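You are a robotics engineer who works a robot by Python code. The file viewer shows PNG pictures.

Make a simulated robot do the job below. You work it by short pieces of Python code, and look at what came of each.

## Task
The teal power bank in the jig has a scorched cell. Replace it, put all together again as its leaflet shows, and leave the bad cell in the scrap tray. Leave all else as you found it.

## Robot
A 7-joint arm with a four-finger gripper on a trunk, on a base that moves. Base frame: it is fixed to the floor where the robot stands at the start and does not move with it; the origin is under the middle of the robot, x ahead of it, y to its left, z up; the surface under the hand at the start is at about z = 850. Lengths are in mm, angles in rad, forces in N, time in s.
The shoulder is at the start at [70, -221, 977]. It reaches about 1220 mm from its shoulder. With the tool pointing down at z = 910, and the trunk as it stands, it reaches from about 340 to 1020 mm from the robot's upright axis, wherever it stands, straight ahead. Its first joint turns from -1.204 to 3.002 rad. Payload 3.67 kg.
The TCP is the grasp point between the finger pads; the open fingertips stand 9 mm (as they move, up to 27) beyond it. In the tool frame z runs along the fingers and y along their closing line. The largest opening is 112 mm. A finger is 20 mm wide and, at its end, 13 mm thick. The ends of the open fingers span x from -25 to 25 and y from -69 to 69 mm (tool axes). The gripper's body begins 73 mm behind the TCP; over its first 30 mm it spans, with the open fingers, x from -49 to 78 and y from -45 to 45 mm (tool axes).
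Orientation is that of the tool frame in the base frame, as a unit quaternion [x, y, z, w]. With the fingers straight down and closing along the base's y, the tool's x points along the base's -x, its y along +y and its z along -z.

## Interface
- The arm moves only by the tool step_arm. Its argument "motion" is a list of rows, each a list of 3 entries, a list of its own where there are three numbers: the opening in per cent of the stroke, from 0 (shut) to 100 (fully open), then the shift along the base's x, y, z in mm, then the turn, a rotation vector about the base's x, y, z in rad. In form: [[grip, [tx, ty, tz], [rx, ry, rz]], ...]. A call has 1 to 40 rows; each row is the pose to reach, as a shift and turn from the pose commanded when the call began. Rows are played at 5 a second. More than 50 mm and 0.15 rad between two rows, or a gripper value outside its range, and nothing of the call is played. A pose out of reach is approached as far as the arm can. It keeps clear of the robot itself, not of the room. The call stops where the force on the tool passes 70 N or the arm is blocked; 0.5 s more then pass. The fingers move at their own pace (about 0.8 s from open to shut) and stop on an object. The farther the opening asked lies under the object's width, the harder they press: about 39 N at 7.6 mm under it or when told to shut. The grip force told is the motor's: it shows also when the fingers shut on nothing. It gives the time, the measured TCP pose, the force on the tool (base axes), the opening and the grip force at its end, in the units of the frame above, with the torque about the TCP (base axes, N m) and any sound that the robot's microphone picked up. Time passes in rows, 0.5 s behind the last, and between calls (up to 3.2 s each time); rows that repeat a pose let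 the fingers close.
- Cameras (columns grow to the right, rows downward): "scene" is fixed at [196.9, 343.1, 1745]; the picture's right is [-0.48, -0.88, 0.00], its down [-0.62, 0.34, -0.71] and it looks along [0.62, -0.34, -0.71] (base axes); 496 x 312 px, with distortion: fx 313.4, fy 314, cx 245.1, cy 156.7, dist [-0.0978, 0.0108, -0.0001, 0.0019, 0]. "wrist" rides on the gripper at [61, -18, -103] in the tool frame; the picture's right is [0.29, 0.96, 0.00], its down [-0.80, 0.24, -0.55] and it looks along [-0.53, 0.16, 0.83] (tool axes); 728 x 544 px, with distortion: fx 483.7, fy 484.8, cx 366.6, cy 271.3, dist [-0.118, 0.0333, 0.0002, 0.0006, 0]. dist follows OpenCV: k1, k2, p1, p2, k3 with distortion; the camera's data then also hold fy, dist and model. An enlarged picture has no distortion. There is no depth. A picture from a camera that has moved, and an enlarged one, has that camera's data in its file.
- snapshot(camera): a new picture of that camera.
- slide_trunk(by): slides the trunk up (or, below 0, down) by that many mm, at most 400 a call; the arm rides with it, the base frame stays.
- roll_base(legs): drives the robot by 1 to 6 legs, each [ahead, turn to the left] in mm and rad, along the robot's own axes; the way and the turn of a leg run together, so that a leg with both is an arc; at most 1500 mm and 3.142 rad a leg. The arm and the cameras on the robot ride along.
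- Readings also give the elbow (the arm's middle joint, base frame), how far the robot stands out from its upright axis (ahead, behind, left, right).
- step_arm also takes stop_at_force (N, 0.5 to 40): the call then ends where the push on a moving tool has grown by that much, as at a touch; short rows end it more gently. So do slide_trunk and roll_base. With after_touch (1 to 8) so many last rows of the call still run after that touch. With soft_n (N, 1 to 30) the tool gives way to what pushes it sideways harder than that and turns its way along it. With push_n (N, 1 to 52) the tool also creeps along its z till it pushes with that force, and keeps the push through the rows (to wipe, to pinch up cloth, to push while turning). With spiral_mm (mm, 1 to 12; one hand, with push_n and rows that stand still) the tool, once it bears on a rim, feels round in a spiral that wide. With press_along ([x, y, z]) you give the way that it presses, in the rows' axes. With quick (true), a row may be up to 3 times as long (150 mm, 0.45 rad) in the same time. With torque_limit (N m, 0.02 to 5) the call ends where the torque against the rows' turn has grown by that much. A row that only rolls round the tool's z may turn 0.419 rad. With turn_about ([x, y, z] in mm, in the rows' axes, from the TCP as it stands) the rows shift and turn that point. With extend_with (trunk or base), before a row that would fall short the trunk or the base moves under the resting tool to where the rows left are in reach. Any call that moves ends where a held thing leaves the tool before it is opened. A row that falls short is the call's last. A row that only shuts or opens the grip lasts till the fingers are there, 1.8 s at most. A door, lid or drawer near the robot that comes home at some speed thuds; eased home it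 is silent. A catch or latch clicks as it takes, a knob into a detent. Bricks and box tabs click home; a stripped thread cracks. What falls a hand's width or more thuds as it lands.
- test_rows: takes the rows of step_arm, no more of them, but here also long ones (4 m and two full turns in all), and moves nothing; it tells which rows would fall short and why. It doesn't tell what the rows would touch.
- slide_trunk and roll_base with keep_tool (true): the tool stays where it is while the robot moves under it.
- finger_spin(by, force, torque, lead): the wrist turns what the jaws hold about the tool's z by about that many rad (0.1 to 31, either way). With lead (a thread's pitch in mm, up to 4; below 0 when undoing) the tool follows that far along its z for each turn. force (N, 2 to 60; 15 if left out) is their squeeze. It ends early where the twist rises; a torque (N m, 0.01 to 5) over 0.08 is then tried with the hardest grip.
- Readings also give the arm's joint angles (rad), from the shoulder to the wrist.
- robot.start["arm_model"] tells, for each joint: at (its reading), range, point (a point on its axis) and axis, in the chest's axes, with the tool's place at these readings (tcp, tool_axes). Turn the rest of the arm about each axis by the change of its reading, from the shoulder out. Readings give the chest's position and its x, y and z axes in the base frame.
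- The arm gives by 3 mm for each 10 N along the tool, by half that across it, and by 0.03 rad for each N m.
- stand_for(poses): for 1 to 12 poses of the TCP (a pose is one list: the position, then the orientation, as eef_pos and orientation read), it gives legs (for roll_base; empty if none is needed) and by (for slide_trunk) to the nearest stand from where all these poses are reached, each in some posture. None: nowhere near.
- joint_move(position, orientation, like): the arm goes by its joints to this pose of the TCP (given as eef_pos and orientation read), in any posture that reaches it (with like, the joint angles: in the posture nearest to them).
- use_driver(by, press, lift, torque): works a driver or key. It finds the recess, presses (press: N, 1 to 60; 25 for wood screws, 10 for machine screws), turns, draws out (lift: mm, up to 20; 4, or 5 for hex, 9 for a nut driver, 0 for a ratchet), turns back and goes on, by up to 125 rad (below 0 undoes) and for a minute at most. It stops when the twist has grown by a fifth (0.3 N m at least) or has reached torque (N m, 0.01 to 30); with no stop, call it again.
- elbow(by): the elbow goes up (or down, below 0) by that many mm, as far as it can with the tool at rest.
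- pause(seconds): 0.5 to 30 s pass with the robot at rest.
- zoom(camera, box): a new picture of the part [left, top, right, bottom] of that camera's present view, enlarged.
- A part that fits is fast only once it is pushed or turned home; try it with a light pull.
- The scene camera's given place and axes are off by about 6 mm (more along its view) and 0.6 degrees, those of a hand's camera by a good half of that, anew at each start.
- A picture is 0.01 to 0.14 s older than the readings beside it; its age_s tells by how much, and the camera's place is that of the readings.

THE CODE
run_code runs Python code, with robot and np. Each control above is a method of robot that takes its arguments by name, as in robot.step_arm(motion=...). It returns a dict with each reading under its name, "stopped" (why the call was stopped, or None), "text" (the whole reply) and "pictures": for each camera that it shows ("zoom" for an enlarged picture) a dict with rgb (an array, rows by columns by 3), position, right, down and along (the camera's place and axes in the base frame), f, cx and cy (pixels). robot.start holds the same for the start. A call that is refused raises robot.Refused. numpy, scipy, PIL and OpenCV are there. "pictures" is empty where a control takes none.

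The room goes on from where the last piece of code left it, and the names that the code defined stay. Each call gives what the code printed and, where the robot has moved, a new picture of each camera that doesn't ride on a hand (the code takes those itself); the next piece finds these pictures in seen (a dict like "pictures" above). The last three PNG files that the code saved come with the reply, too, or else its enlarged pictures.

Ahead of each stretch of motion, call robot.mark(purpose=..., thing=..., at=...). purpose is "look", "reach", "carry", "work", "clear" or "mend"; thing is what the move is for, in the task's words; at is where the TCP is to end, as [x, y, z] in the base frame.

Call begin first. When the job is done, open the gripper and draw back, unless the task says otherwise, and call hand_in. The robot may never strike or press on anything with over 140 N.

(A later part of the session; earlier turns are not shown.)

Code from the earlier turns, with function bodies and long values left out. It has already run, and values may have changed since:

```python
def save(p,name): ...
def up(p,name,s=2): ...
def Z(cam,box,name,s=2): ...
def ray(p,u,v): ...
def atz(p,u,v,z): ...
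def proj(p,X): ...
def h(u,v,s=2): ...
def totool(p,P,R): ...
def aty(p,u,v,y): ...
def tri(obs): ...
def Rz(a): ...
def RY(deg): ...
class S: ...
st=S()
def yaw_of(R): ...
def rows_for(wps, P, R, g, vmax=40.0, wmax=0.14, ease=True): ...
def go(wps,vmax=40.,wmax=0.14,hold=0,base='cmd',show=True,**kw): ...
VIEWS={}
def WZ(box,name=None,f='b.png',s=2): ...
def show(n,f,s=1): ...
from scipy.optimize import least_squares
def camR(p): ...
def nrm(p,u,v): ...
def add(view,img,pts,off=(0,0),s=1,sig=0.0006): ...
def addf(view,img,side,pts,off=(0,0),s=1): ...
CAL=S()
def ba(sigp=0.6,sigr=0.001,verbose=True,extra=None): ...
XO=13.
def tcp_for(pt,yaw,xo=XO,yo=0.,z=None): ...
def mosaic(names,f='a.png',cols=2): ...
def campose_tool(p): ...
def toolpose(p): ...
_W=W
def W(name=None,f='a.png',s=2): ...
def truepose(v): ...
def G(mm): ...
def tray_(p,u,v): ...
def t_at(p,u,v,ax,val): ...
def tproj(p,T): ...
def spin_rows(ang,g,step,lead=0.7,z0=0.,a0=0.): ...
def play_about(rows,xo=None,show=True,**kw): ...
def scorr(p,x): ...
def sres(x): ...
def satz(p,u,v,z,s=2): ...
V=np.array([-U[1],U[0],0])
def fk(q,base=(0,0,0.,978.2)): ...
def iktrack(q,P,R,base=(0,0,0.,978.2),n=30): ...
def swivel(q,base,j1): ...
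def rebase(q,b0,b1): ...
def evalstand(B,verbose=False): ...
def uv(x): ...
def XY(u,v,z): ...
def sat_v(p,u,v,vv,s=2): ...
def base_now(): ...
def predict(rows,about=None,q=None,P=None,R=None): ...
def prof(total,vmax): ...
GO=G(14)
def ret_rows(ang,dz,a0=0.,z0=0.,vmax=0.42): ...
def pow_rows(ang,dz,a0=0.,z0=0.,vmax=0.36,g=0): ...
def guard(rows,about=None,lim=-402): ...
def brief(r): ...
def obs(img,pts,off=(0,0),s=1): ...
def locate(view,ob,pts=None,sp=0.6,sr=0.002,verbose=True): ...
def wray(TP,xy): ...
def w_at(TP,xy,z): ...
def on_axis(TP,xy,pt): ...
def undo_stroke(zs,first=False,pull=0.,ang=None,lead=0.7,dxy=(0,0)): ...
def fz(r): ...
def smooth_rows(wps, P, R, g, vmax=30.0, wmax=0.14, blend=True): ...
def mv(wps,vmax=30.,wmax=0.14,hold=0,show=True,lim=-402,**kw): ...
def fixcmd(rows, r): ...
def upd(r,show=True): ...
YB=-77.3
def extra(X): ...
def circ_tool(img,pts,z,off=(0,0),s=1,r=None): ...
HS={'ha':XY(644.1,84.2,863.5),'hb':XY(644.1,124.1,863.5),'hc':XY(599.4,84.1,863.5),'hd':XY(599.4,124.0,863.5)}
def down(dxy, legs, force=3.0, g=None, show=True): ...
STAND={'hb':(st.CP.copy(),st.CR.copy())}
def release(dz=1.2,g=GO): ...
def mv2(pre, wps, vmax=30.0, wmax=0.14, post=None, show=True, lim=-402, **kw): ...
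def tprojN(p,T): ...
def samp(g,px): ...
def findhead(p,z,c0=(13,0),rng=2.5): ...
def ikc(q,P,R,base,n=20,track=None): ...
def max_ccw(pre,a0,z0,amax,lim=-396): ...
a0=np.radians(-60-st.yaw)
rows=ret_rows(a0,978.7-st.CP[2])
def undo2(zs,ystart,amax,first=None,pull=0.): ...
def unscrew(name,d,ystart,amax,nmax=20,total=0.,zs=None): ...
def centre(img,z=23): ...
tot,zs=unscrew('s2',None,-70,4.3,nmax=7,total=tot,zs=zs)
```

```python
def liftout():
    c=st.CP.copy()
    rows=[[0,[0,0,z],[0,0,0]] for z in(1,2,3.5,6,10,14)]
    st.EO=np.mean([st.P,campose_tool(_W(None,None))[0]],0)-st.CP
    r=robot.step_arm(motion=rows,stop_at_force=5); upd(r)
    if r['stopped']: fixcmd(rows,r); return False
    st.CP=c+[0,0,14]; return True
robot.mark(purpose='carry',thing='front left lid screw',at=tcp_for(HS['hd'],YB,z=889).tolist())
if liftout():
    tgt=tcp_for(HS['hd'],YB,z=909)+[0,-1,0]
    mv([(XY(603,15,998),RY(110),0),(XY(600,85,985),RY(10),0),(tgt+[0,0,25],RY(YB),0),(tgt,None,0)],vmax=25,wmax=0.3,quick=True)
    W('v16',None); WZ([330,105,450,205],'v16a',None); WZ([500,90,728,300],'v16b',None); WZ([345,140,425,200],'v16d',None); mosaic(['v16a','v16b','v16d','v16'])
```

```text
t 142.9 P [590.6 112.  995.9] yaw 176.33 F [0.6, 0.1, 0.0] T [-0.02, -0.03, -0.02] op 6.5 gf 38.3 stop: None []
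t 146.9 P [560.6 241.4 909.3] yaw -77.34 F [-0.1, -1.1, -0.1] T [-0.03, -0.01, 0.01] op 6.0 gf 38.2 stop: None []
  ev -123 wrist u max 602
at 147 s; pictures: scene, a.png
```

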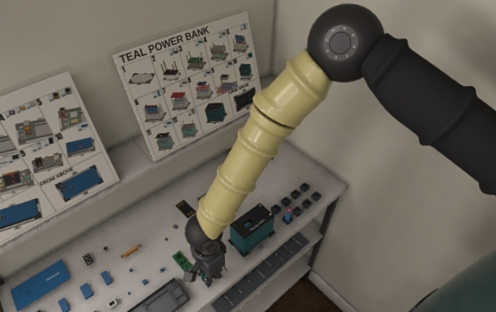

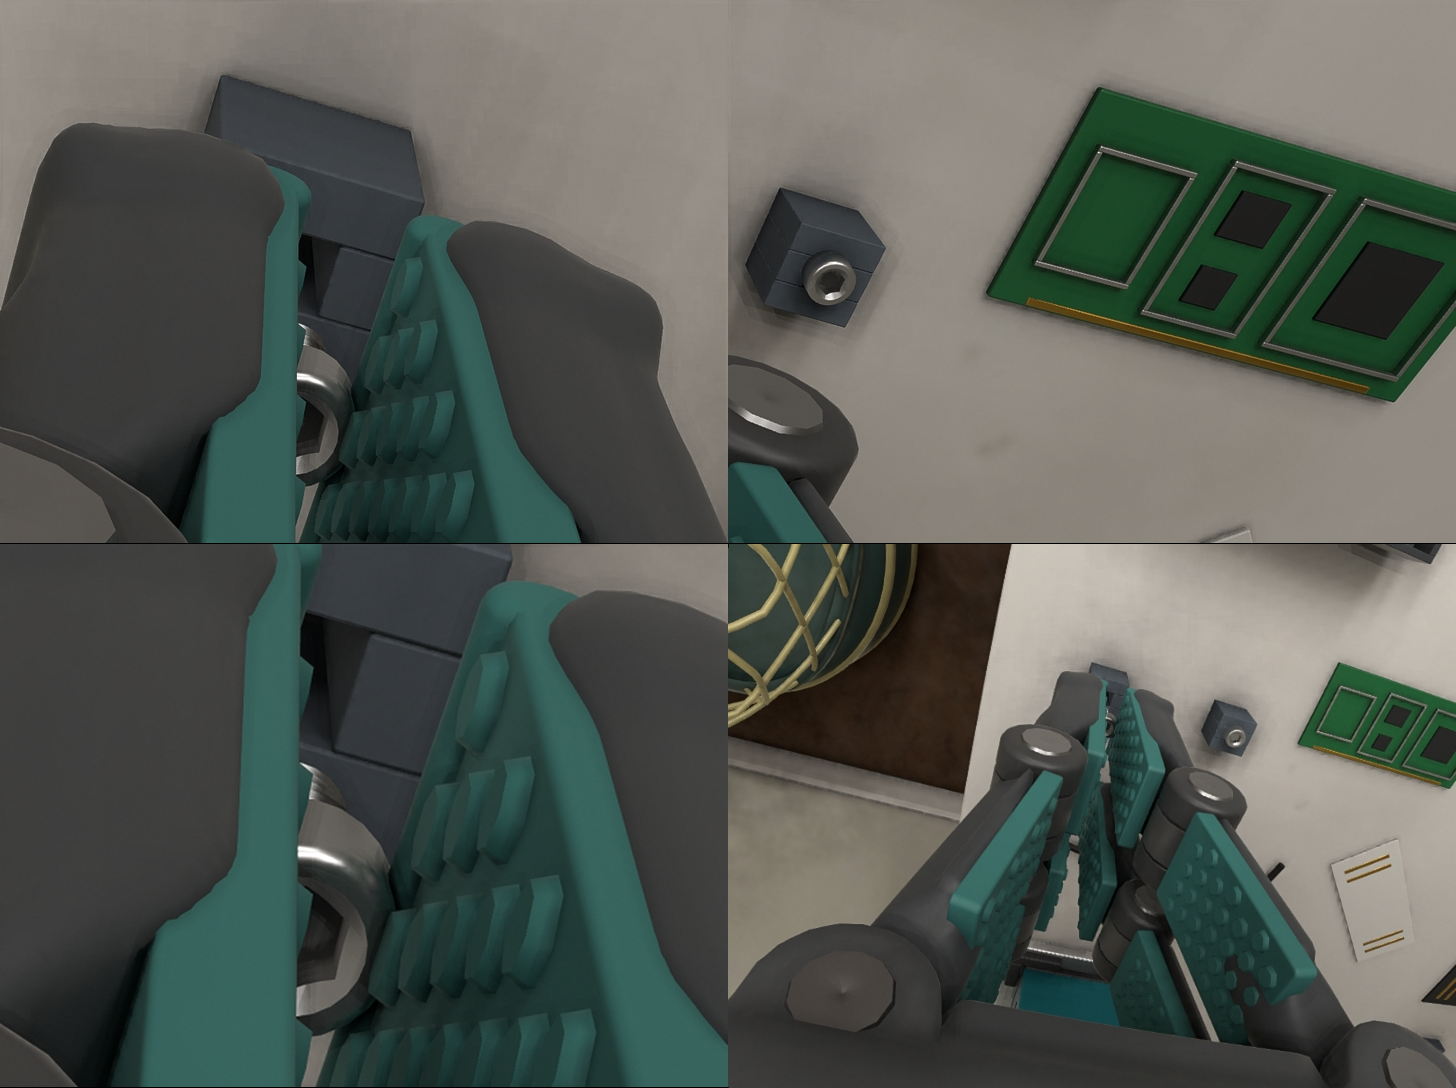

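```python
def holeAB(img,A,B,z,off=(0,0)):
    a=t_at(VIEWS[img],A[0]-off[0],A[1]-off[1],2,z); b=t_at(VIEWS[img],B[0]-off[0],B[1]-off[1],2,z); return (a+b)/2-[0,2.4,0]
print(holeAB('v10a',(356,209),(333,277),51.6))
TP=locate('v16',obs('v16b',dict(gFL=(1099,89),gFR=(987,294),gBR=(1393,401)),(728,0)))
zt=TP[0][2]-863.5; hl=holeAB('v16a',(343,247),(320,317),zt); print(hl,TP[1].T@(HS['hd']-TP[0]))
d=TP[1]@(hl-[12.75,0,zt]); print(d)
r=down(d,[(zt-36,4),(zt-24.6,1.3)])
WZ([330,105,450,205],'t0','a.png',1)
```

```text
[13.63428314  1.30662274 51.6       ]
v16 true [559.95 239.9  909.87] cmd-true [ 0.38 -0.84 -0.87] yaw -77.26 zax [0.0018 0.0012] res [-0.2 -0.2 -0.2  0.1  0.3  0.4]
[12.81450859  0.52770206 46.37273452] [13.03982506  0.32060975 46.38397463]
[0.50048759 0.17928117 0.00112319]
t 150.3 P [560.9 239.1 891. ] yaw -77.34 F [0.1, 0.2, 0.5] T [-0.02, 0.03, 0.02] op 6.0 gf 38.1 stop: stopped in row 12: the force on the tool changed by as much as was asked; the commanded pose now lies on the row's line, as far along as the tool got []
  went down 19.91
at 150 s; pictures: scene, a.png
```

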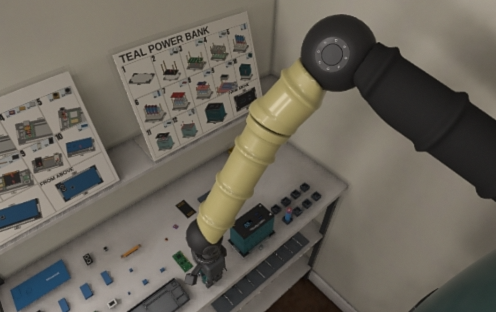

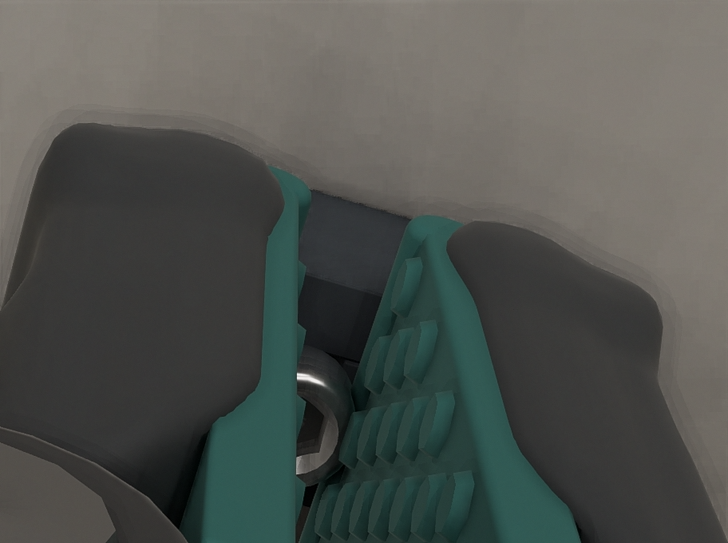

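```python
def to_screw(name,label,yaw,via,z=993):
    c=st.CP.copy()
    robot.mark(purpose='clear',thing='lid screw in its stand',at=(c+[0,0,20]).tolist())
    mv2(release(),[(c+[0,0,14],None,GO)],vmax=12,show=False)
    WZ([330,105,450,205],'rel',None)
    tg=tcp_for(CAL.pts[name],yaw,z=z)+[0,-1,-1]
    robot.mark(purpose='reach',thing=label,at=[float(tg[0]),float(tg[1]),977])
    mv([(p,RY(yaw),G(17)) for p in via]+[(tg,RY(yaw),None)],vmax=35)
    W('hov',None); WZ([315,95,455,205],'hova',None); mosaic(['rel','hova'])
    zt=np.mean([st.P[2],campose_tool(VIEWS['hov'])[0][2]])-955
    c,s,_=findhead(VIEWS['hova'],zt); print('head',c.round(2),round(s,2),zt,st.r['joint angles']); return st.CR@np.r_[c-[XO,0],0],zt
STAND['hd']=(st.CP.copy(),st.CR.copy())
d,zt=to_screw('s4','back right lid screw',-70,[XY(605,85,985),XY(620,20,1003),XY(650,-110,1000)])
for y0 in(-70,-85,-100):
    rows=ret_rows(np.radians(y0+70)-1e-3,-15); print(y0,max_ccw(rows,0,0,4.3),predict(rows,st.CR@[XO,0,0])['q'].round(2))
```

```text
t 154.0 P [674.4   6.1 993.7] yaw -70.05 F [0.0, 0.3, 0.2] T [-0.04, 0.0, 0.01] op 17.1 gf 0.1 stop: None []
  ev -360 wrist u max 656
head [12.75  0.4 ] 0.6 38.058966596968276 [2.103, 0.093, 0.552, 1.85, -1.035, -0.602, 2.398]
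-70 0.6 [ 2.08  0.08  0.54  1.84 -1.05 -0.58  2.41]
-85 0.7999999999999999 [ 2.11  0.04  0.5   1.85 -0.98 -0.54  2.63]
-100 1.3 [ 2.15 -0.03  0.43  1.86 -0.84 -0.46  2.8 ]
at 154 s; pictures: scene, a.png
```

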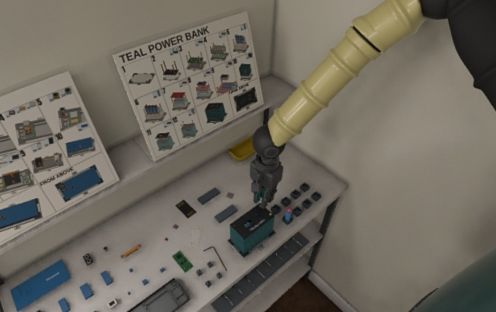

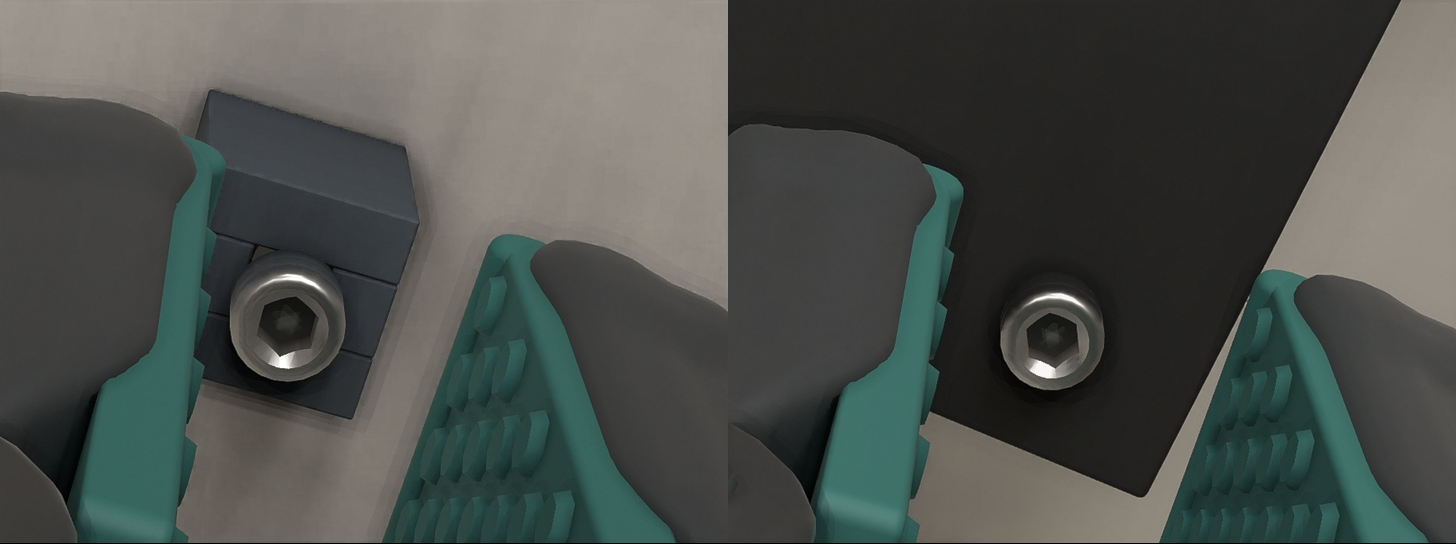

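```python
q=np.array(st.r['joint angles']); B=base_now()
for j1 in(2.1,2.14,2.18,2.2,2.22,2.24,2.25):
    qq=swivel(q,B,j1); e=fk(qq,B)[2][3]; print(qq.round(2),e.round(0),int(e@V))
```

```text
[ 2.1   0.1   0.56  1.85 -1.04 -0.61  2.4 ] [ 534. -253. 1598.] -363
[ 2.14  0.03  0.49  1.85 -0.91 -0.54  2.31] [ 525. -219. 1616.] -329
[ 2.18 -0.05  0.41  1.85 -0.72 -0.46  2.17] [ 514. -178. 1632.] -287
[ 2.2  -0.1   0.37  1.85 -0.59 -0.43  2.07] [ 507. -155. 1639.] -262
[ 2.22 -0.16  0.32  1.85 -0.42 -0.4   1.93] [ 498. -128. 1645.] -234
[ 2.24 -0.22  0.27  1.85 -0.2  -0.38  1.75] [ 488.  -97. 1649.] -202
[ 2.25 -0.26  0.24  1.85 -0.07 -0.37  1.64] [ 481.  -80. 1650.] -183
at 154 s; pictures: none, as the robot has not moved
```

```python
r=robot.elbow(by=50); upd(r); print(r['joint angles'],int(np.array(r['elbow'])@V))
def hover_head():
    W('hov',None); WZ([315,95,455,205],'hova',None)
    zt=np.mean([st.P[2],campose_tool(VIEWS['hov'])[0][2]])-955
    c,s,_=findhead(VIEWS['hova'],zt); print('head',c.round(2),round(s,2),round(zt,1)); return st.CR@np.r_[c-[XO,0],0],zt
def touch_lid(d,zt):
    r=down(d,[(zt-25.5,4.5),(zt-20,0.7)],force=2.5,g=GO)
    WZ([315,115,455,225],'ta','a.png',1); return centre('ta')
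d,zt=hover_head(); d=touch_lid(d,zt)
for y0 in(-70,-85,-100):
    rows=ret_rows(np.radians(y0+70)-1e-3,0); print(y0,max_ccw(rows,0,0,4.3),predict(rows,st.CR@[XO,0,0])['q'].round(2))
```

```text
t 155.3 P [673.8   5.1 992.5] yaw -70.05 F [0.0, -0.4, 0.1] T [-0.05, 0.0, 0.01] op 17.1 gf 0.0 stop: None []
[2.222, -0.162, 0.319, 1.85, -0.41, -0.396, 1.925] -233
head [13.34  0.  ] 0.59 37.3
t 157.5 P [673.7   6.9 979.1] yaw -70.21 F [0.1, 0.4, 0.8] T [0.03, 0.02, -0.01] op 14.2 gf 0.0 stop: stopped in row 8: the force on the tool changed by as much as was asked; the commanded pose now lies on the row's line, as far along as the tool got []
  went down 13.93
head [11.94  0.53] 0.56
-70 2.700000000000001 [ 2.2  -0.18  0.31  1.84 -0.41 -0.39  1.93]
-85 2.700000000000001 [ 2.2  -0.18  0.31  1.85 -0.41 -0.38  2.19]
-100 2.600000000000001 [ 2.2  -0.18  0.31  1.86 -0.42 -0.37  2.46]
at 158 s; pictures: scene, a.png
```

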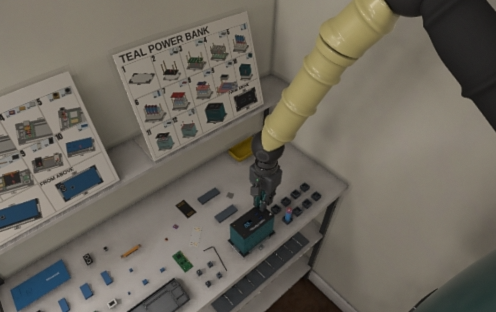

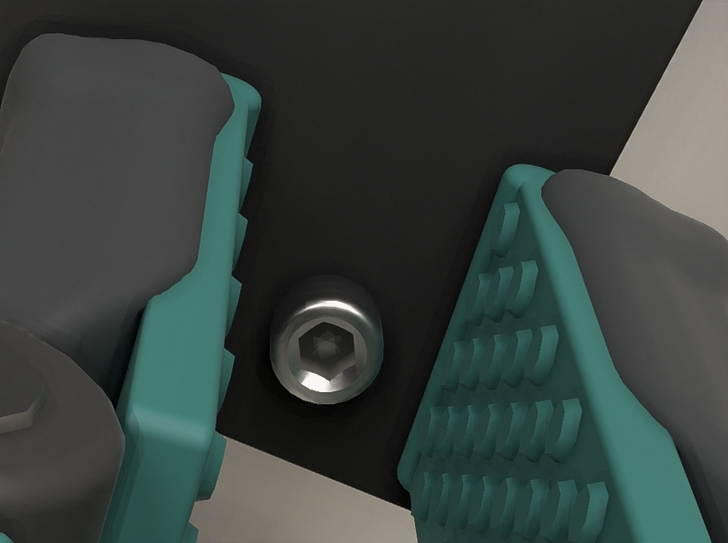

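```python
def unscrew(name,d,ystart,amax,nmax=20,total=0.,zs=None,dy=0):
    if d is not None: st.yaw=yaw_of(st.CR); zs=st.CP[2]; st.lastang=0
    for i in range(nmax):
        rise=total*0.68/2/np.pi; pulled=total+st.lastang>26.5
        r,ang=undo2(zs+max(0,rise-1.4),ystart+dy*i,amax,first=d if i==0 else None,pull=1.4 if pulled else 0); total+=ang; st.lastang=ang
        if r['stopped'] or np.hypot(*r['contact_force'][:2])>10 or not 5<r['opening']<8: print('CHECK'); break
        if pulled and fz(r)[2]>-0.7 and total>28.5: break
    print('total',round(total,1),'zs',zs); return total,zs
robot.mark(purpose='work',thing='back right lid screw',at=st.CP.tolist())
tot,zs=unscrew('s4',d*0.8,-70,2.8,nmax=14,dy=-2)
WZ([345,140,425,200],'t0','a.png',1); print(st.CP,st.yaw,st.r['joint angles'])
```

```text
ang 2.7 t 161.0 z 979.3 F [-1.2, 4.0, -0.3] T [0.06, 0.05, -0.05] op 5.6 ev -393 [] None
ang 2.4 t 166.3 z 978.9 F [-3.3, 2.4, -0.8] T [0.05, 0.07, -0.06] op 6.4 ev -382 [] None
ang 2.5 t 171.0 z 979.3 F [-2.4, 3.2, 1.3] T [0.08, 0.03, -0.04] op 5.7 ev -389 [] None
ang 2.5 t 175.9 z 979.3 F [-0.4, 5.9, -0.5] T [0.11, 0.03, -0.03] op 6.2 ev -390 [] None
ang 2.3 t 181.6 z 978.9 F [-1.0, 3.3, -0.8] T [0.02, 0.02, -0.05] op 6.2 ev -378 [] None
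ang 2.5 t 186.3 z 979.2 F [1.1, 2.9, 0.8] T [0.03, 0.04, -0.02] op 5.9 ev -388 [] None
ang 2.5 t 191.3 z 979.2 F [-0.3, 4.4, -0.4] T [0.07, -0.01, -0.03] op 6.5 ev -388 [] None
ang 2.4 t 197.1 z 980.0 F [-1.8, 1.4, -0.4] T [0.04, -0.01, -0.01] op 6.5 ev -384 [] None
ang 2.4 t 201.9 z 977.9 F [0.6, 4.1, -0.5] T [0.11, -0.01, -0.01] op 6.5 ev -388 [] None
ang 2.4 t 206.6 z 981.5 F [0.3, 3.7, 0.8] T [0.04, 0.0, -0.06] op 6.5 ev -392 [] None
ang 2.4 t 211.3 z 980.3 F [-1.4, 2.6, -3.3] T [0.1, 0.0, -0.04] op 6.2 ev -392 ['mean force: [-1.16, 2.65, -3.26]'] None
ang 2.3 t 216.6 z 982.0 F [-0.5, 2.3, -0.3] T [0.01, 0.05, -0.02] op 6.2 ev -388 ['mean force: [-0.3, 1.78, 0.11]'] None
total 29.3 zs 978.0680465969403
[679.16101166  25.64033216 981.20976517] 39.78029288008938 [2.014, 0.145, 0.663, 1.808, -1.171, -0.714, 0.571]
at 217 s; pictures: scene, a.png
```

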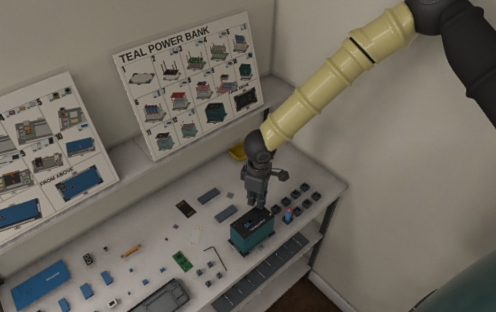

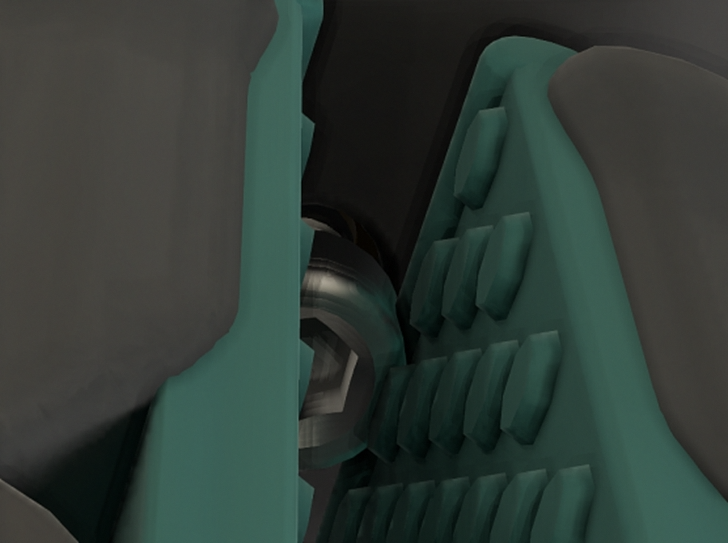

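```python
YA=12.7
robot.mark(purpose='carry',thing='back right lid screw',at=tcp_for(HS['ha'],YA,z=889).tolist())
if liftout():
    tgt=tcp_for(HS['ha'],YA,z=909)+[0,-1,0]
    mv([(XY(662,-60,1003),RY(30),0),(XY(660,30,1000),RY(20),0),(XY(657,72,975),RY(YA),0),(tgt+[0,0,25],RY(YA),0),(tgt,None,0)],vmax=35)
    W('v17',None); WZ([330,105,450,205],'v17a',None); WZ([480,100,728,330],'v17b',None); WZ([345,140,425,200],'v17d',None); mosaic(['v17a','v17b','v17d','v17'])
```

```text
t 218.2 P [679.1  25.6 996.6] yaw 39.62 F [0.7, -0.6, 0.6] T [0.02, 0.01, 0.0] op 6.2 gf 38.0 stop: None []
t 220.6 P [622.1 226.5 909.2] yaw 12.74 F [0.3, 0.0, -0.5] T [0.01, 0.04, -0.02] op 6.2 gf 37.6 stop: None []
  ev -183 wrist u max 667
at 221 s; pictures: scene, a.png
```

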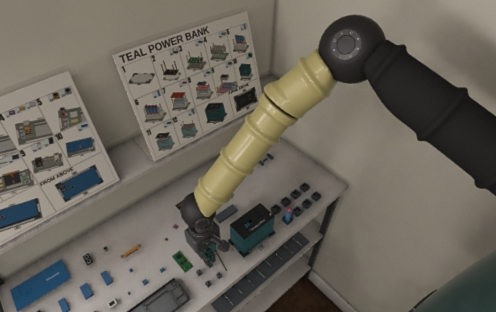

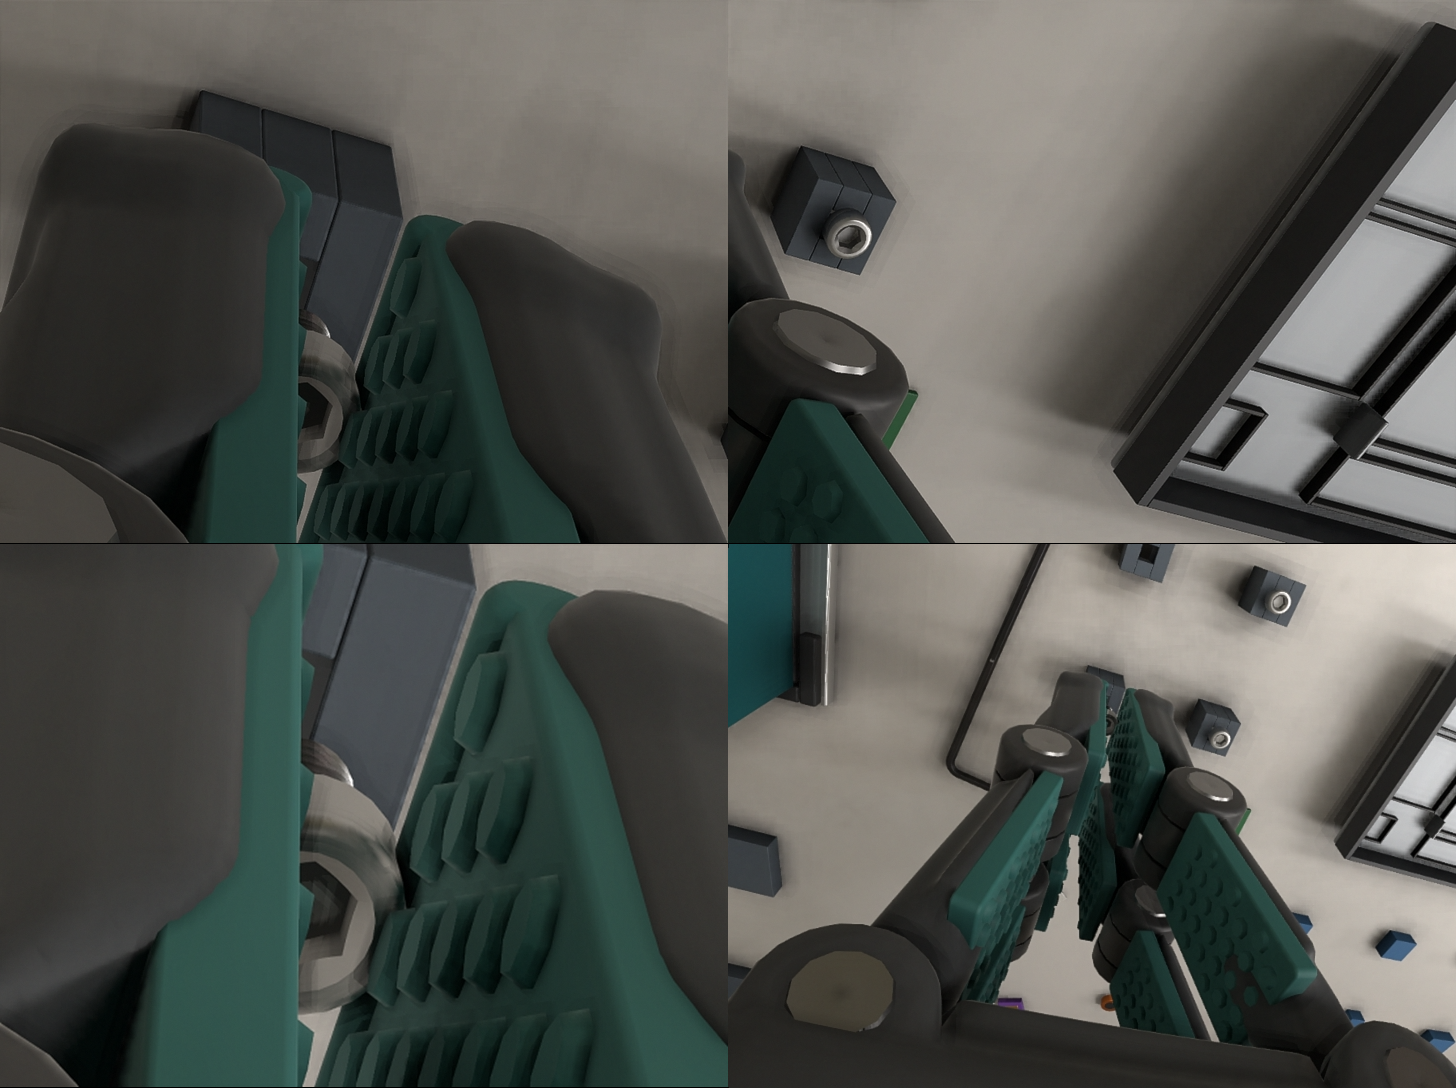

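```python
def cornerA(img,A,z,off=(0,0)): return t_at(VIEWS[img],A[0]-off[0],A[1]-off[1],2,z)
offA=cornerA('v16a',(343,247),46.37)-[12.81,0.45,46.37]; offC=cornerA('v16a',(424,201),46.37)-[12.81,0.45,46.37]; print(offA,offC)
def held(img,pts,off=(0,0),z=21.7): 
    c=circ_tool(img,pts,z,off,r=2.3)[0]; print('held',c); return c[:2]
held('v16d',[(300,876),(335,888),(360,915),(368,947),(358,987),(332,1010),(300,1016)],(0,544))
hc_=held('v17d',[(300,852),(338,860),(366,888),(375,920),(366,958),(340,982),(302,988)],(0,544))
zt=np.mean([st.P[2],campose_tool(VIEWS['v17'])[0][2],st.CP[2]+0.8])-863.5
hl=(cornerA('v17a',(321,262),zt)-offA+cornerA('v17a',(402,217),zt)-offC)/2; print(zt,cornerA('v17a',(321,262),zt)-offA,hl)
d=st.CR@np.r_[hl[:2]-hc_+[0,0.15],0]; print(d)
r=down(d,[(zt-36,4),(zt-24.6,1.3)])
WZ([330,105,450,205],'t0','a.png',1)
```

```text
[ 2.26526880e+00  2.48046585e+00 -7.10542736e-15] [ 6.26045588e+00  6.19744002e+00 -7.10542736e-15]
held [12.87  0.17  2.3 ]
held [13.75  0.1   2.3 ]
45.60165909570742 [11.81369076 -0.60919773 45.6016591 ] [11.78783356 -0.59873917 45.6016591 ]
[ 2.03479937 -0.10393917  0.        ]
t 223.3 P [626.5 226.2 889.4] yaw 12.74 F [0.1, -0.2, 1.8] T [-0.01, 0.06, 0.02] op 6.2 gf 37.7 stop: None []
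at 223 s; pictures: scene, a.png
```

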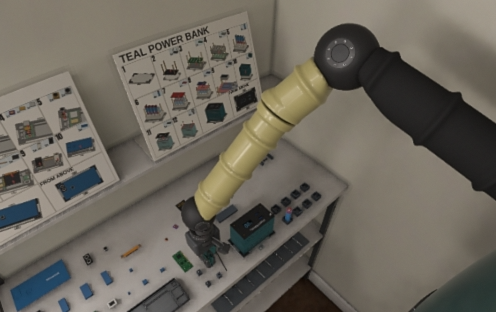

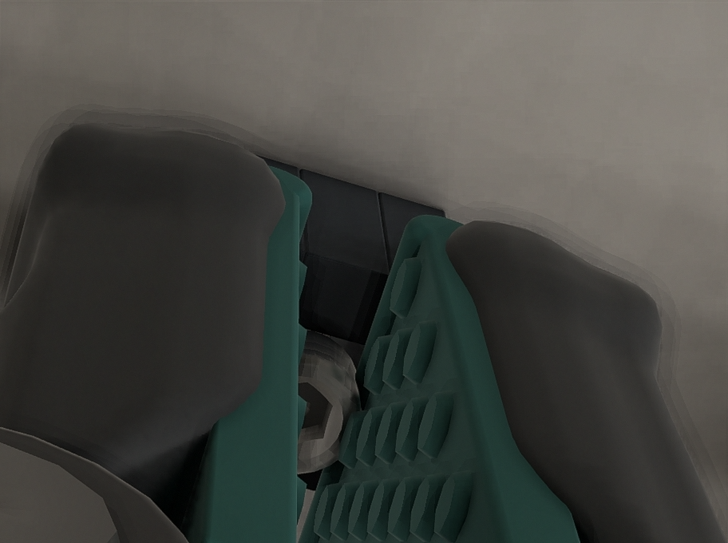

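```python
STAND['ha']=(st.CP.copy(),st.CR.copy())
c=st.CP.copy()
robot.mark(purpose='clear',thing='back right lid screw',at=(c+[0,0,20]).tolist())
mv2(release(),[(c+[0,0,14],None,GO)],vmax=12,show=False); WZ([330,105,450,205],'rel',None)
tg=tcp_for(CAL.pts['s3'],-85,z=993)+[0,-1,-1]
robot.mark(purpose='reach',thing='front right lid screw',at=[float(tg[0]),float(tg[1]),977])
mv([(XY(650,70,985),RY(10),G(17)),(XY(635,10,1003),RY(-10),None),(XY(615,-115,1003),RY(-70),None),(tg,RY(-85),None)],vmax=35)
d,zt=hover_head(); mosaic(['rel','hova'])
print(st.r['joint angles'])
for y0 in(-85,-100):
    rows=ret_rows(np.radians(y0+85)-1e-3,-15); print(y0,max_ccw(rows,0,0,4.3),predict(rows,st.CR@[XO,0,0])['q'].round(2))
```

```text
t 228.7 P [627.6  -4.7 992.6] yaw -84.89 F [-0.3, 0.4, 0.2] T [-0.03, -0.02, 0.0] op 16.7 gf 0.1 stop: None []
  ev -234 wrist u max 658
head [12.56 -0.12] 0.56 37.4
[2.257, -0.152, 0.333, 1.969, -0.511, -0.33, 2.299]
-85 2.400000000000001 [ 2.23 -0.15  0.33  1.96 -0.56 -0.32  2.34]
-100 2.3000000000000007 [ 2.23 -0.15  0.33  1.97 -0.57 -0.31  2.62]
at 229 s; pictures: scene, a.png
```

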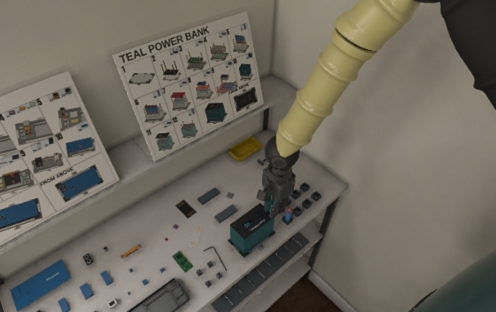

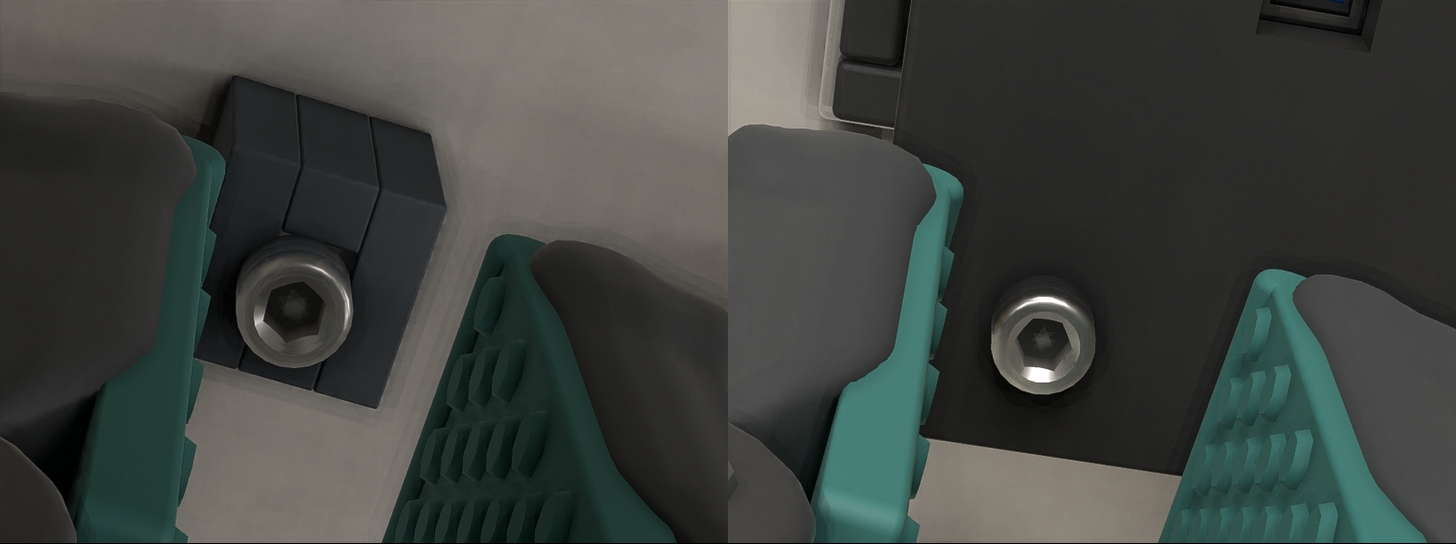

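```python
d=touch_lid(d,zt)
robot.mark(purpose='work',thing='front right lid screw',at=st.CP.tolist())
tot,zs=unscrew('s3',d*0.7,-85,2.6,nmax=15,dy=-1.2)
WZ([345,140,425,200],'t0',None); mosaic(['ta','t0']); print(st.CP,st.yaw,st.r['joint angles'])
```

```text
t 230.9 P [628.7  -6.2 978.8] yaw -85.22 F [0.4, -0.2, 2.1] T [0.06, -0.02, 0.03] op 13.8 gf 0.2 stop: stopped in row 9: the force on the tool changed by as much as was asked; the commanded pose now lies on the row's line, as far along as the tool got []
  went down 14.0
head [13.18 -0.53] 0.52
ang 2.5 t 234.5 z 979.5 F [-0.3, 1.3, 1.8] T [0.02, 0.06, -0.01] op 6.4 ev -387 [] None
ang 2.4 t 239.5 z 978.8 F [-2.2, 2.3, 1.4] T [0.01, 0.0, -0.06] op 5.6 ev -387 [] None
ang 2.3 t 244.1 z 979.1 F [0.5, 1.5, -0.3] T [0.01, -0.03, 0.02] op 5.6 ev -388 [] None
ang 2.3 t 248.8 z 979.2 F [-0.7, 2.0, 0.1] T [0.09, 0.07, -0.02] op 5.6 ev -390 [] None
ang 2.3 t 253.5 z 979.8 F [-1.8, 1.1, 0.4] T [0.07, 0.03, -0.03] op 5.6 ev -392 [] None
ang 2.2 t 258.2 z 978.4 F [-0.1, 1.4, 0.1] T [-0.03, 0.0, 0.0] op 6.0 ev -386 [] None
ang 2.2 t 262.8 z 978.8 F [-0.6, -0.3, 1.1] T [0.06, -0.02, 0.03] op 5.6 ev -386 [] None
ang 2.2 t 267.8 z 977.7 F [-1.1, 0.5, 0.1] T [-0.04, 0.02, 0.01] op 6.3 ev -386 [] None
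ang 2.2 t 272.4 z 978.0 F [-0.8, 0.5, 1.3] T [-0.03, 0.05, -0.02] op 6.3 ev -394 [] None
ang 2.1 t 276.9 z 980.1 F [-1.9, 2.3, 3.3] T [-0.02, 0.05, -0.05] op 5.6 ev -392 [] None
ang 2.0 t 282.0 z 978.7 F [1.1, -0.4, 0.9] T [-0.02, -0.02, 0.02] op 6.9 ev -385 [] None
ang 2.0 t 287.1 z 980.4 F [-0.7, 0.4, -1.6] T [-0.01, -0.05, -0.01] op 6.3 ev -389 ['mean force: [-0.52, 0.3, -0.39]'] None
ang 2.0 t 291.8 z 981.5 F [1.3, 1.8, -4.1] T [0.03, -0.08, -0.01] op 6.1 ev -395 ['mean force: [-0.2, 2.9, -3.08]'] None
ang 1.9 t 296.9 z 982.4 F [-0.5, 1.8, -0.2] T [0.01, 0.01, -0.02] op 6.1 ev -384 ['mean force: [0.09, 1.47, 0.07]'] None
total 30.6 zs 977.9972783256264
[638.15665394   9.55023552 981.28478283] 8.261981074856454 [2.068, 0.14, 0.614, 1.922, -1.21, -0.641, 1.203]
at 297 s; pictures: scene, a.png
```

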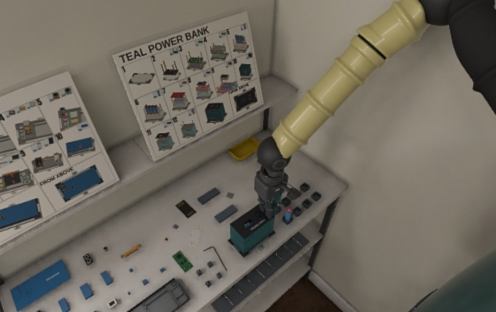

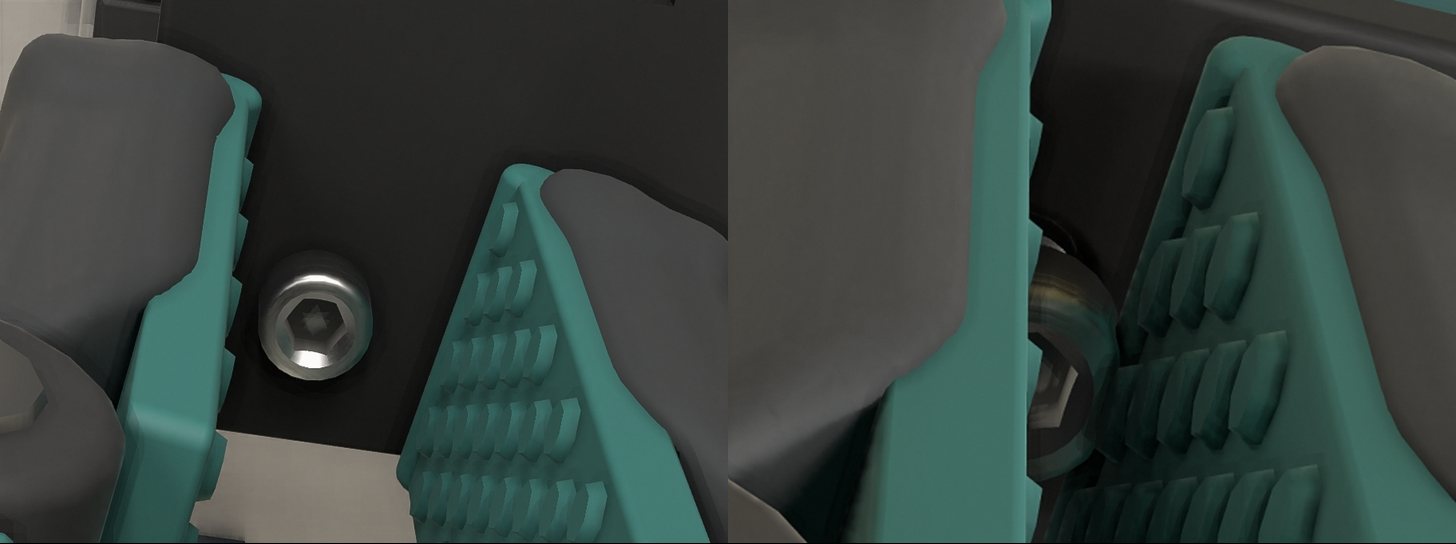

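```python
robot.mark(purpose='carry',thing='front right lid screw',at=tcp_for(HS['hc'],YB,z=889).tolist())
if liftout():
    tgt=tcp_for(HS['hc'],YB,z=909)+[0,-1,0]
    mv([(XY(620,-60,1003),RY(-10),0),(XY(610,25,1000),RY(-45),0),(XY(602,66,978),RY(-70),0),(tgt+[0,0,25],RY(YB),0),(tgt,None,0)],vmax=35)
    W('v18',None); WZ([330,105,450,205],'v18a',None); WZ([345,140,425,200],'v18d',None); mosaic(['v18a','v18d'])
```

```text
t 298.8 P [638.9   8.7 996.2] yaw 8.15 F [-0.1, 0.1, 0.7] T [0.0, 0.01, -0.02] op 6.1 gf 37.8 stop: None []
t 301.9 P [570.3 199.9 909.3] yaw -77.25 F [0.1, -0.2, 0.8] T [0.03, -0.04, -0.01] op 6.1 gf 38.2 stop: None []
  ev -116 wrist u max 623
at 302 s; pictures: scene, a.png
```

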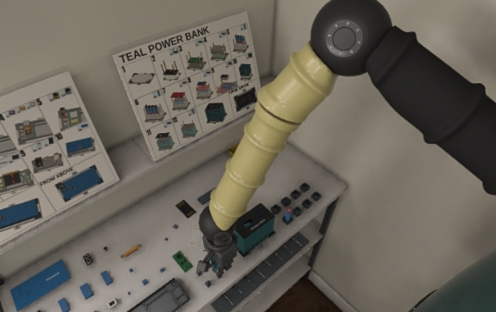

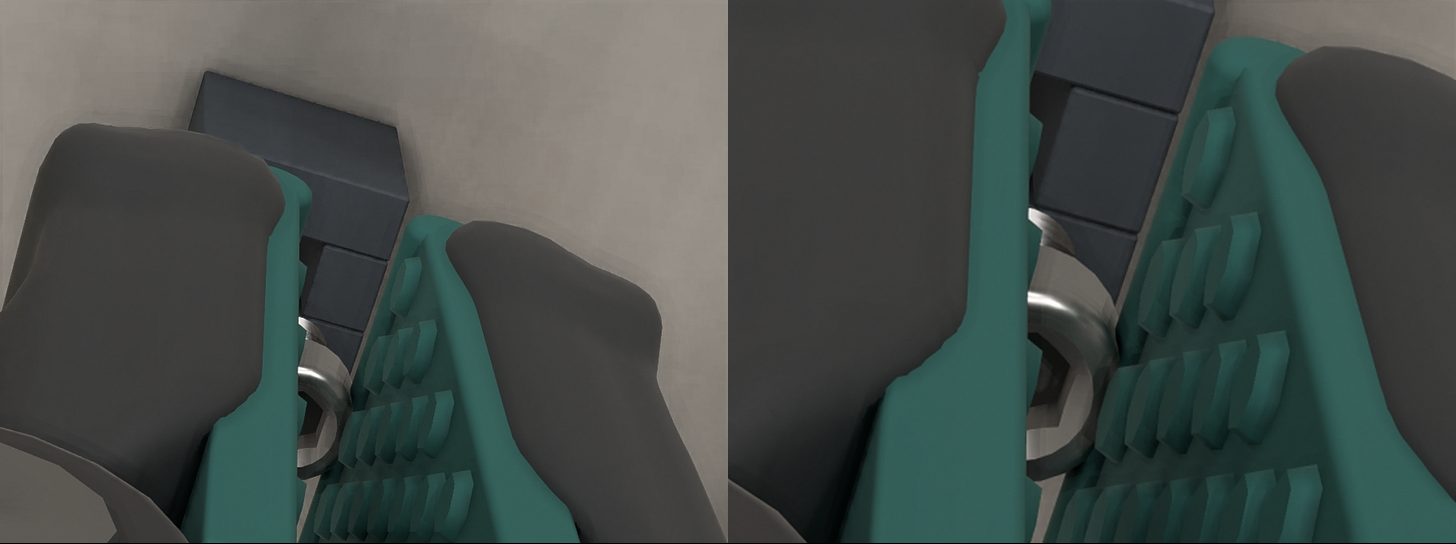

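```python
for img,Cc in(('v12a',(427,268)),('rel',(446,207))):
    for z in(38.5,40):
        print(img,findhead(VIEWS[img],z-4)[0].round(2),(cornerA(img,Cc,z)-offC).round(2))
hc_=held('v18d',[(1030,322),(1062,336),(1085,365),(1092,395),(1083,435),(1058,457),(1030,463)],(728,0))
zt=np.mean([st.P[2],campose_tool(VIEWS['v18'])[0][2],st.CP[2]+0.8])-863.5
hl=(cornerA('v18a',(326,245),zt)-offA+cornerA('v18a',(409,201),zt)-offC)/2; print(zt,hl)
d=st.CR@np.r_[hl[:2]-hc_+[0.3,0.15],0]; print(d)
r=down(d,[(zt-36,4),(zt-24.8,1.3)])
WZ([330,105,450,205],'t0','a.png',1)
```

```text
v12a [12.28  0.25] [11.53  0.59 38.5 ]
v12a [11.66  0.47] [11.05  0.85 40.  ]
rel [14.53 -0.12] [15.15  0.47 38.5 ]
rel [13.94  0.06] [14.71  0.73 40.  ]
held [13.12 -0.    2.3 ]
45.5167588530403 [12.86345508 -0.57223202 45.51675885]
[-0.42145536 -0.05043417  0.        ]
t 304.9 P [569.4 199.8 889.2] yaw -77.18 F [-0.5, 0.1, 0.6] T [-0.02, 0.02, 0.01] op 6.1 gf 37.5 stop: stopped in row 12: the force on the tool changed by as much as was asked; the commanded pose now lies on the row's line, as far along as the tool got []
  went down 19.86
at 305 s; pictures: scene, a.png
```

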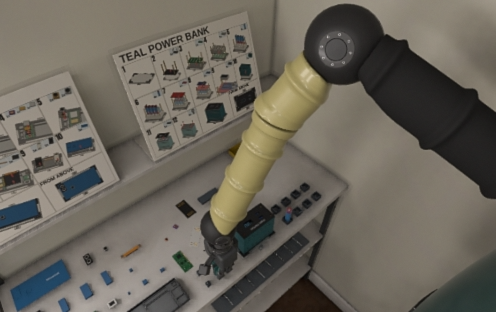

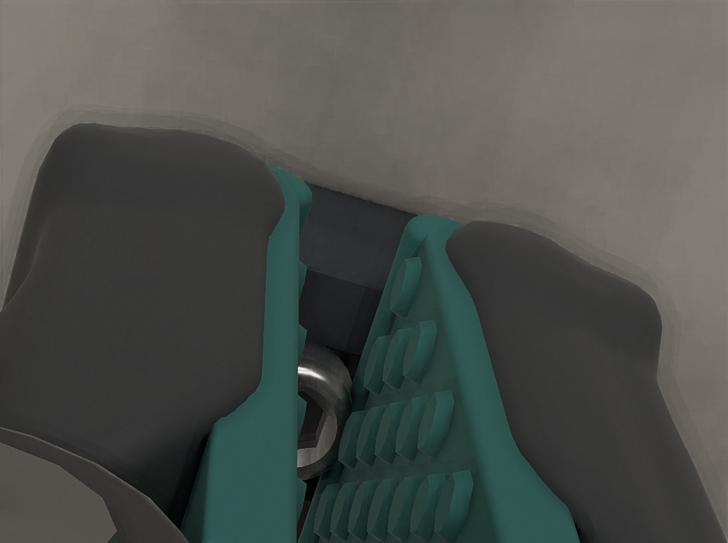

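```python
STAND['hc']=(st.CP.copy(),st.CR.copy())
xs=np.array([7.55,12.4,30.5,55.9]); ys=np.array([24.59,25.2,23.23,7.68])
tf=least_squares(lambda p:p[0]+np.sqrt(p[1]**2-(xs-p[2])**2)-p[1]-ys,[25.4,52,16.5]); print(tf.x,tf.fun)
def tipz(op): p=tf.x; return 2.1+p[0]+np.sqrt(p[1]**2-(op/2-p[2])**2)-p[1]
print([(o,round(tipz(o),1)) for o in(6,14,18,30,58,65,70,75,80)])
B=base_now(); q=np.array(st.r['joint angles'])
def leftmost(q,B):
    for it in range(60):
        p,r,ps,ax=fk(q,B); J=np.vstack([np.cross(ax,p-ps).T,ax.T]); n=np.linalg.svd(J)[2][-1]
        if (fk(q+n*0.01,B)[2][3]-ps[3])@V<0: n=-n
        q2=ikc(q+n*0.05,p,r,B,n=1)
        if q2[1]<-0.17 or q2[0]>2.77: break
        q=q2
    return q
for nm,P in dict(pack=XY(634,-76,975),A=XY(735,-222,876),B=XY(735,-360,876),C=XY(629,-300,896),spare=XY(602,-205,925)).items():
    qq=ikc(ikc(q,XY(634,-76,1000),RY(YB),B),P,RY(YB),B); ql=leftmost(qq,B); print(nm,qq.round(2),int(fk(qq,B)[2][3]@V),ql.round(2),int(fk(ql,B)[2][3]@V))
```

```text
[25.25888053 54.45032974 15.83157985] [ 0.03540543 -0.04935992  0.01590254 -0.00194805]
[(6, np.float64(25.8)), (14, np.float64(26.6)), (18, np.float64(26.9)), (30, np.float64(27.4)), (58, np.float64(25.7)), (65, np.float64(24.7)), (70, np.float64(23.9)), (75, np.float64(22.9)), (80, np.float64(21.7))]
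pack [ 2.15 -0.12  0.49  1.87 -0.86 -0.47  2.53] -254 [ 2.18 -0.17  0.45  1.87 -0.72 -0.42  2.42] -226
A [ 1.89  0.08  0.43  1.56 -0.91 -0.56  2.24] -368 [ 1.97 -0.17  0.14  1.56 -0.17 -0.41  1.72] -248
B [ 1.88  0.28  0.4   1.53 -0.93 -0.59  2.05] -465 [ 1.95 -0.16 -0.12  1.53  0.4  -0.45  1.09] -262
C [ 2.03  0.16  0.27  1.85 -1.01 -0.36  2.31] -404 [ 2.08 -0.17 -0.01  1.85  0.38 -0.23  1.12] -249
spare [ 2.11 -0.01  0.31  1.95 -0.98 -0.31  2.47] -316 [ 2.15 -0.16  0.19  1.95 -0.36 -0.2   1.94] -239
at 305 s; pictures: none, as the robot has not moved
```

```python
PC=np.mean([CAL.pts[k] for k in('s1','s2','s3','s4')],0); X=CAL.pts
PY=np.degrees(np.arctan2(*(X['s1']+X['s2']-X['s3']-X['s4'])[[1,0]]))-180; print(PC,uv(PC),PY)
c=st.CP.copy()
robot.mark(purpose='clear',thing='front right lid screw',at=(c+[0,0,20]).tolist())
mv2(release(),[(c+[0,0,14],None,GO)],vmax=12,show=False); WZ([330,105,450,205],'rel','b.png',1)
tg=np.r_[PC[:2],992]+[0,-0.7,0]
robot.mark(purpose='reach',thing='lid',at=[float(tg[0]),float(tg[1]),973])
mv([(XY(604,65,985),RY(PY),G(20)),(XY(615,10,1002),None,G(50)),(XY(632,-68,1000),None,G(78)),(tg,None,G(78))],vmax=35)
W('v19')
```

```text
[635.50044462  65.43492257 955.02588406] [634.3 -75.9 955. ] -77.24571720041803
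t 308.5 P [635.5  64.5 992.8] yaw -77.25 F [0.3, 0.1, -1.1] T [0.03, -0.01, -0.01] op 77.7 gf 0.2 stop: None []
  ev -264 wrist u max 633
at 309 s; pictures: scene, b.png, a.png
```

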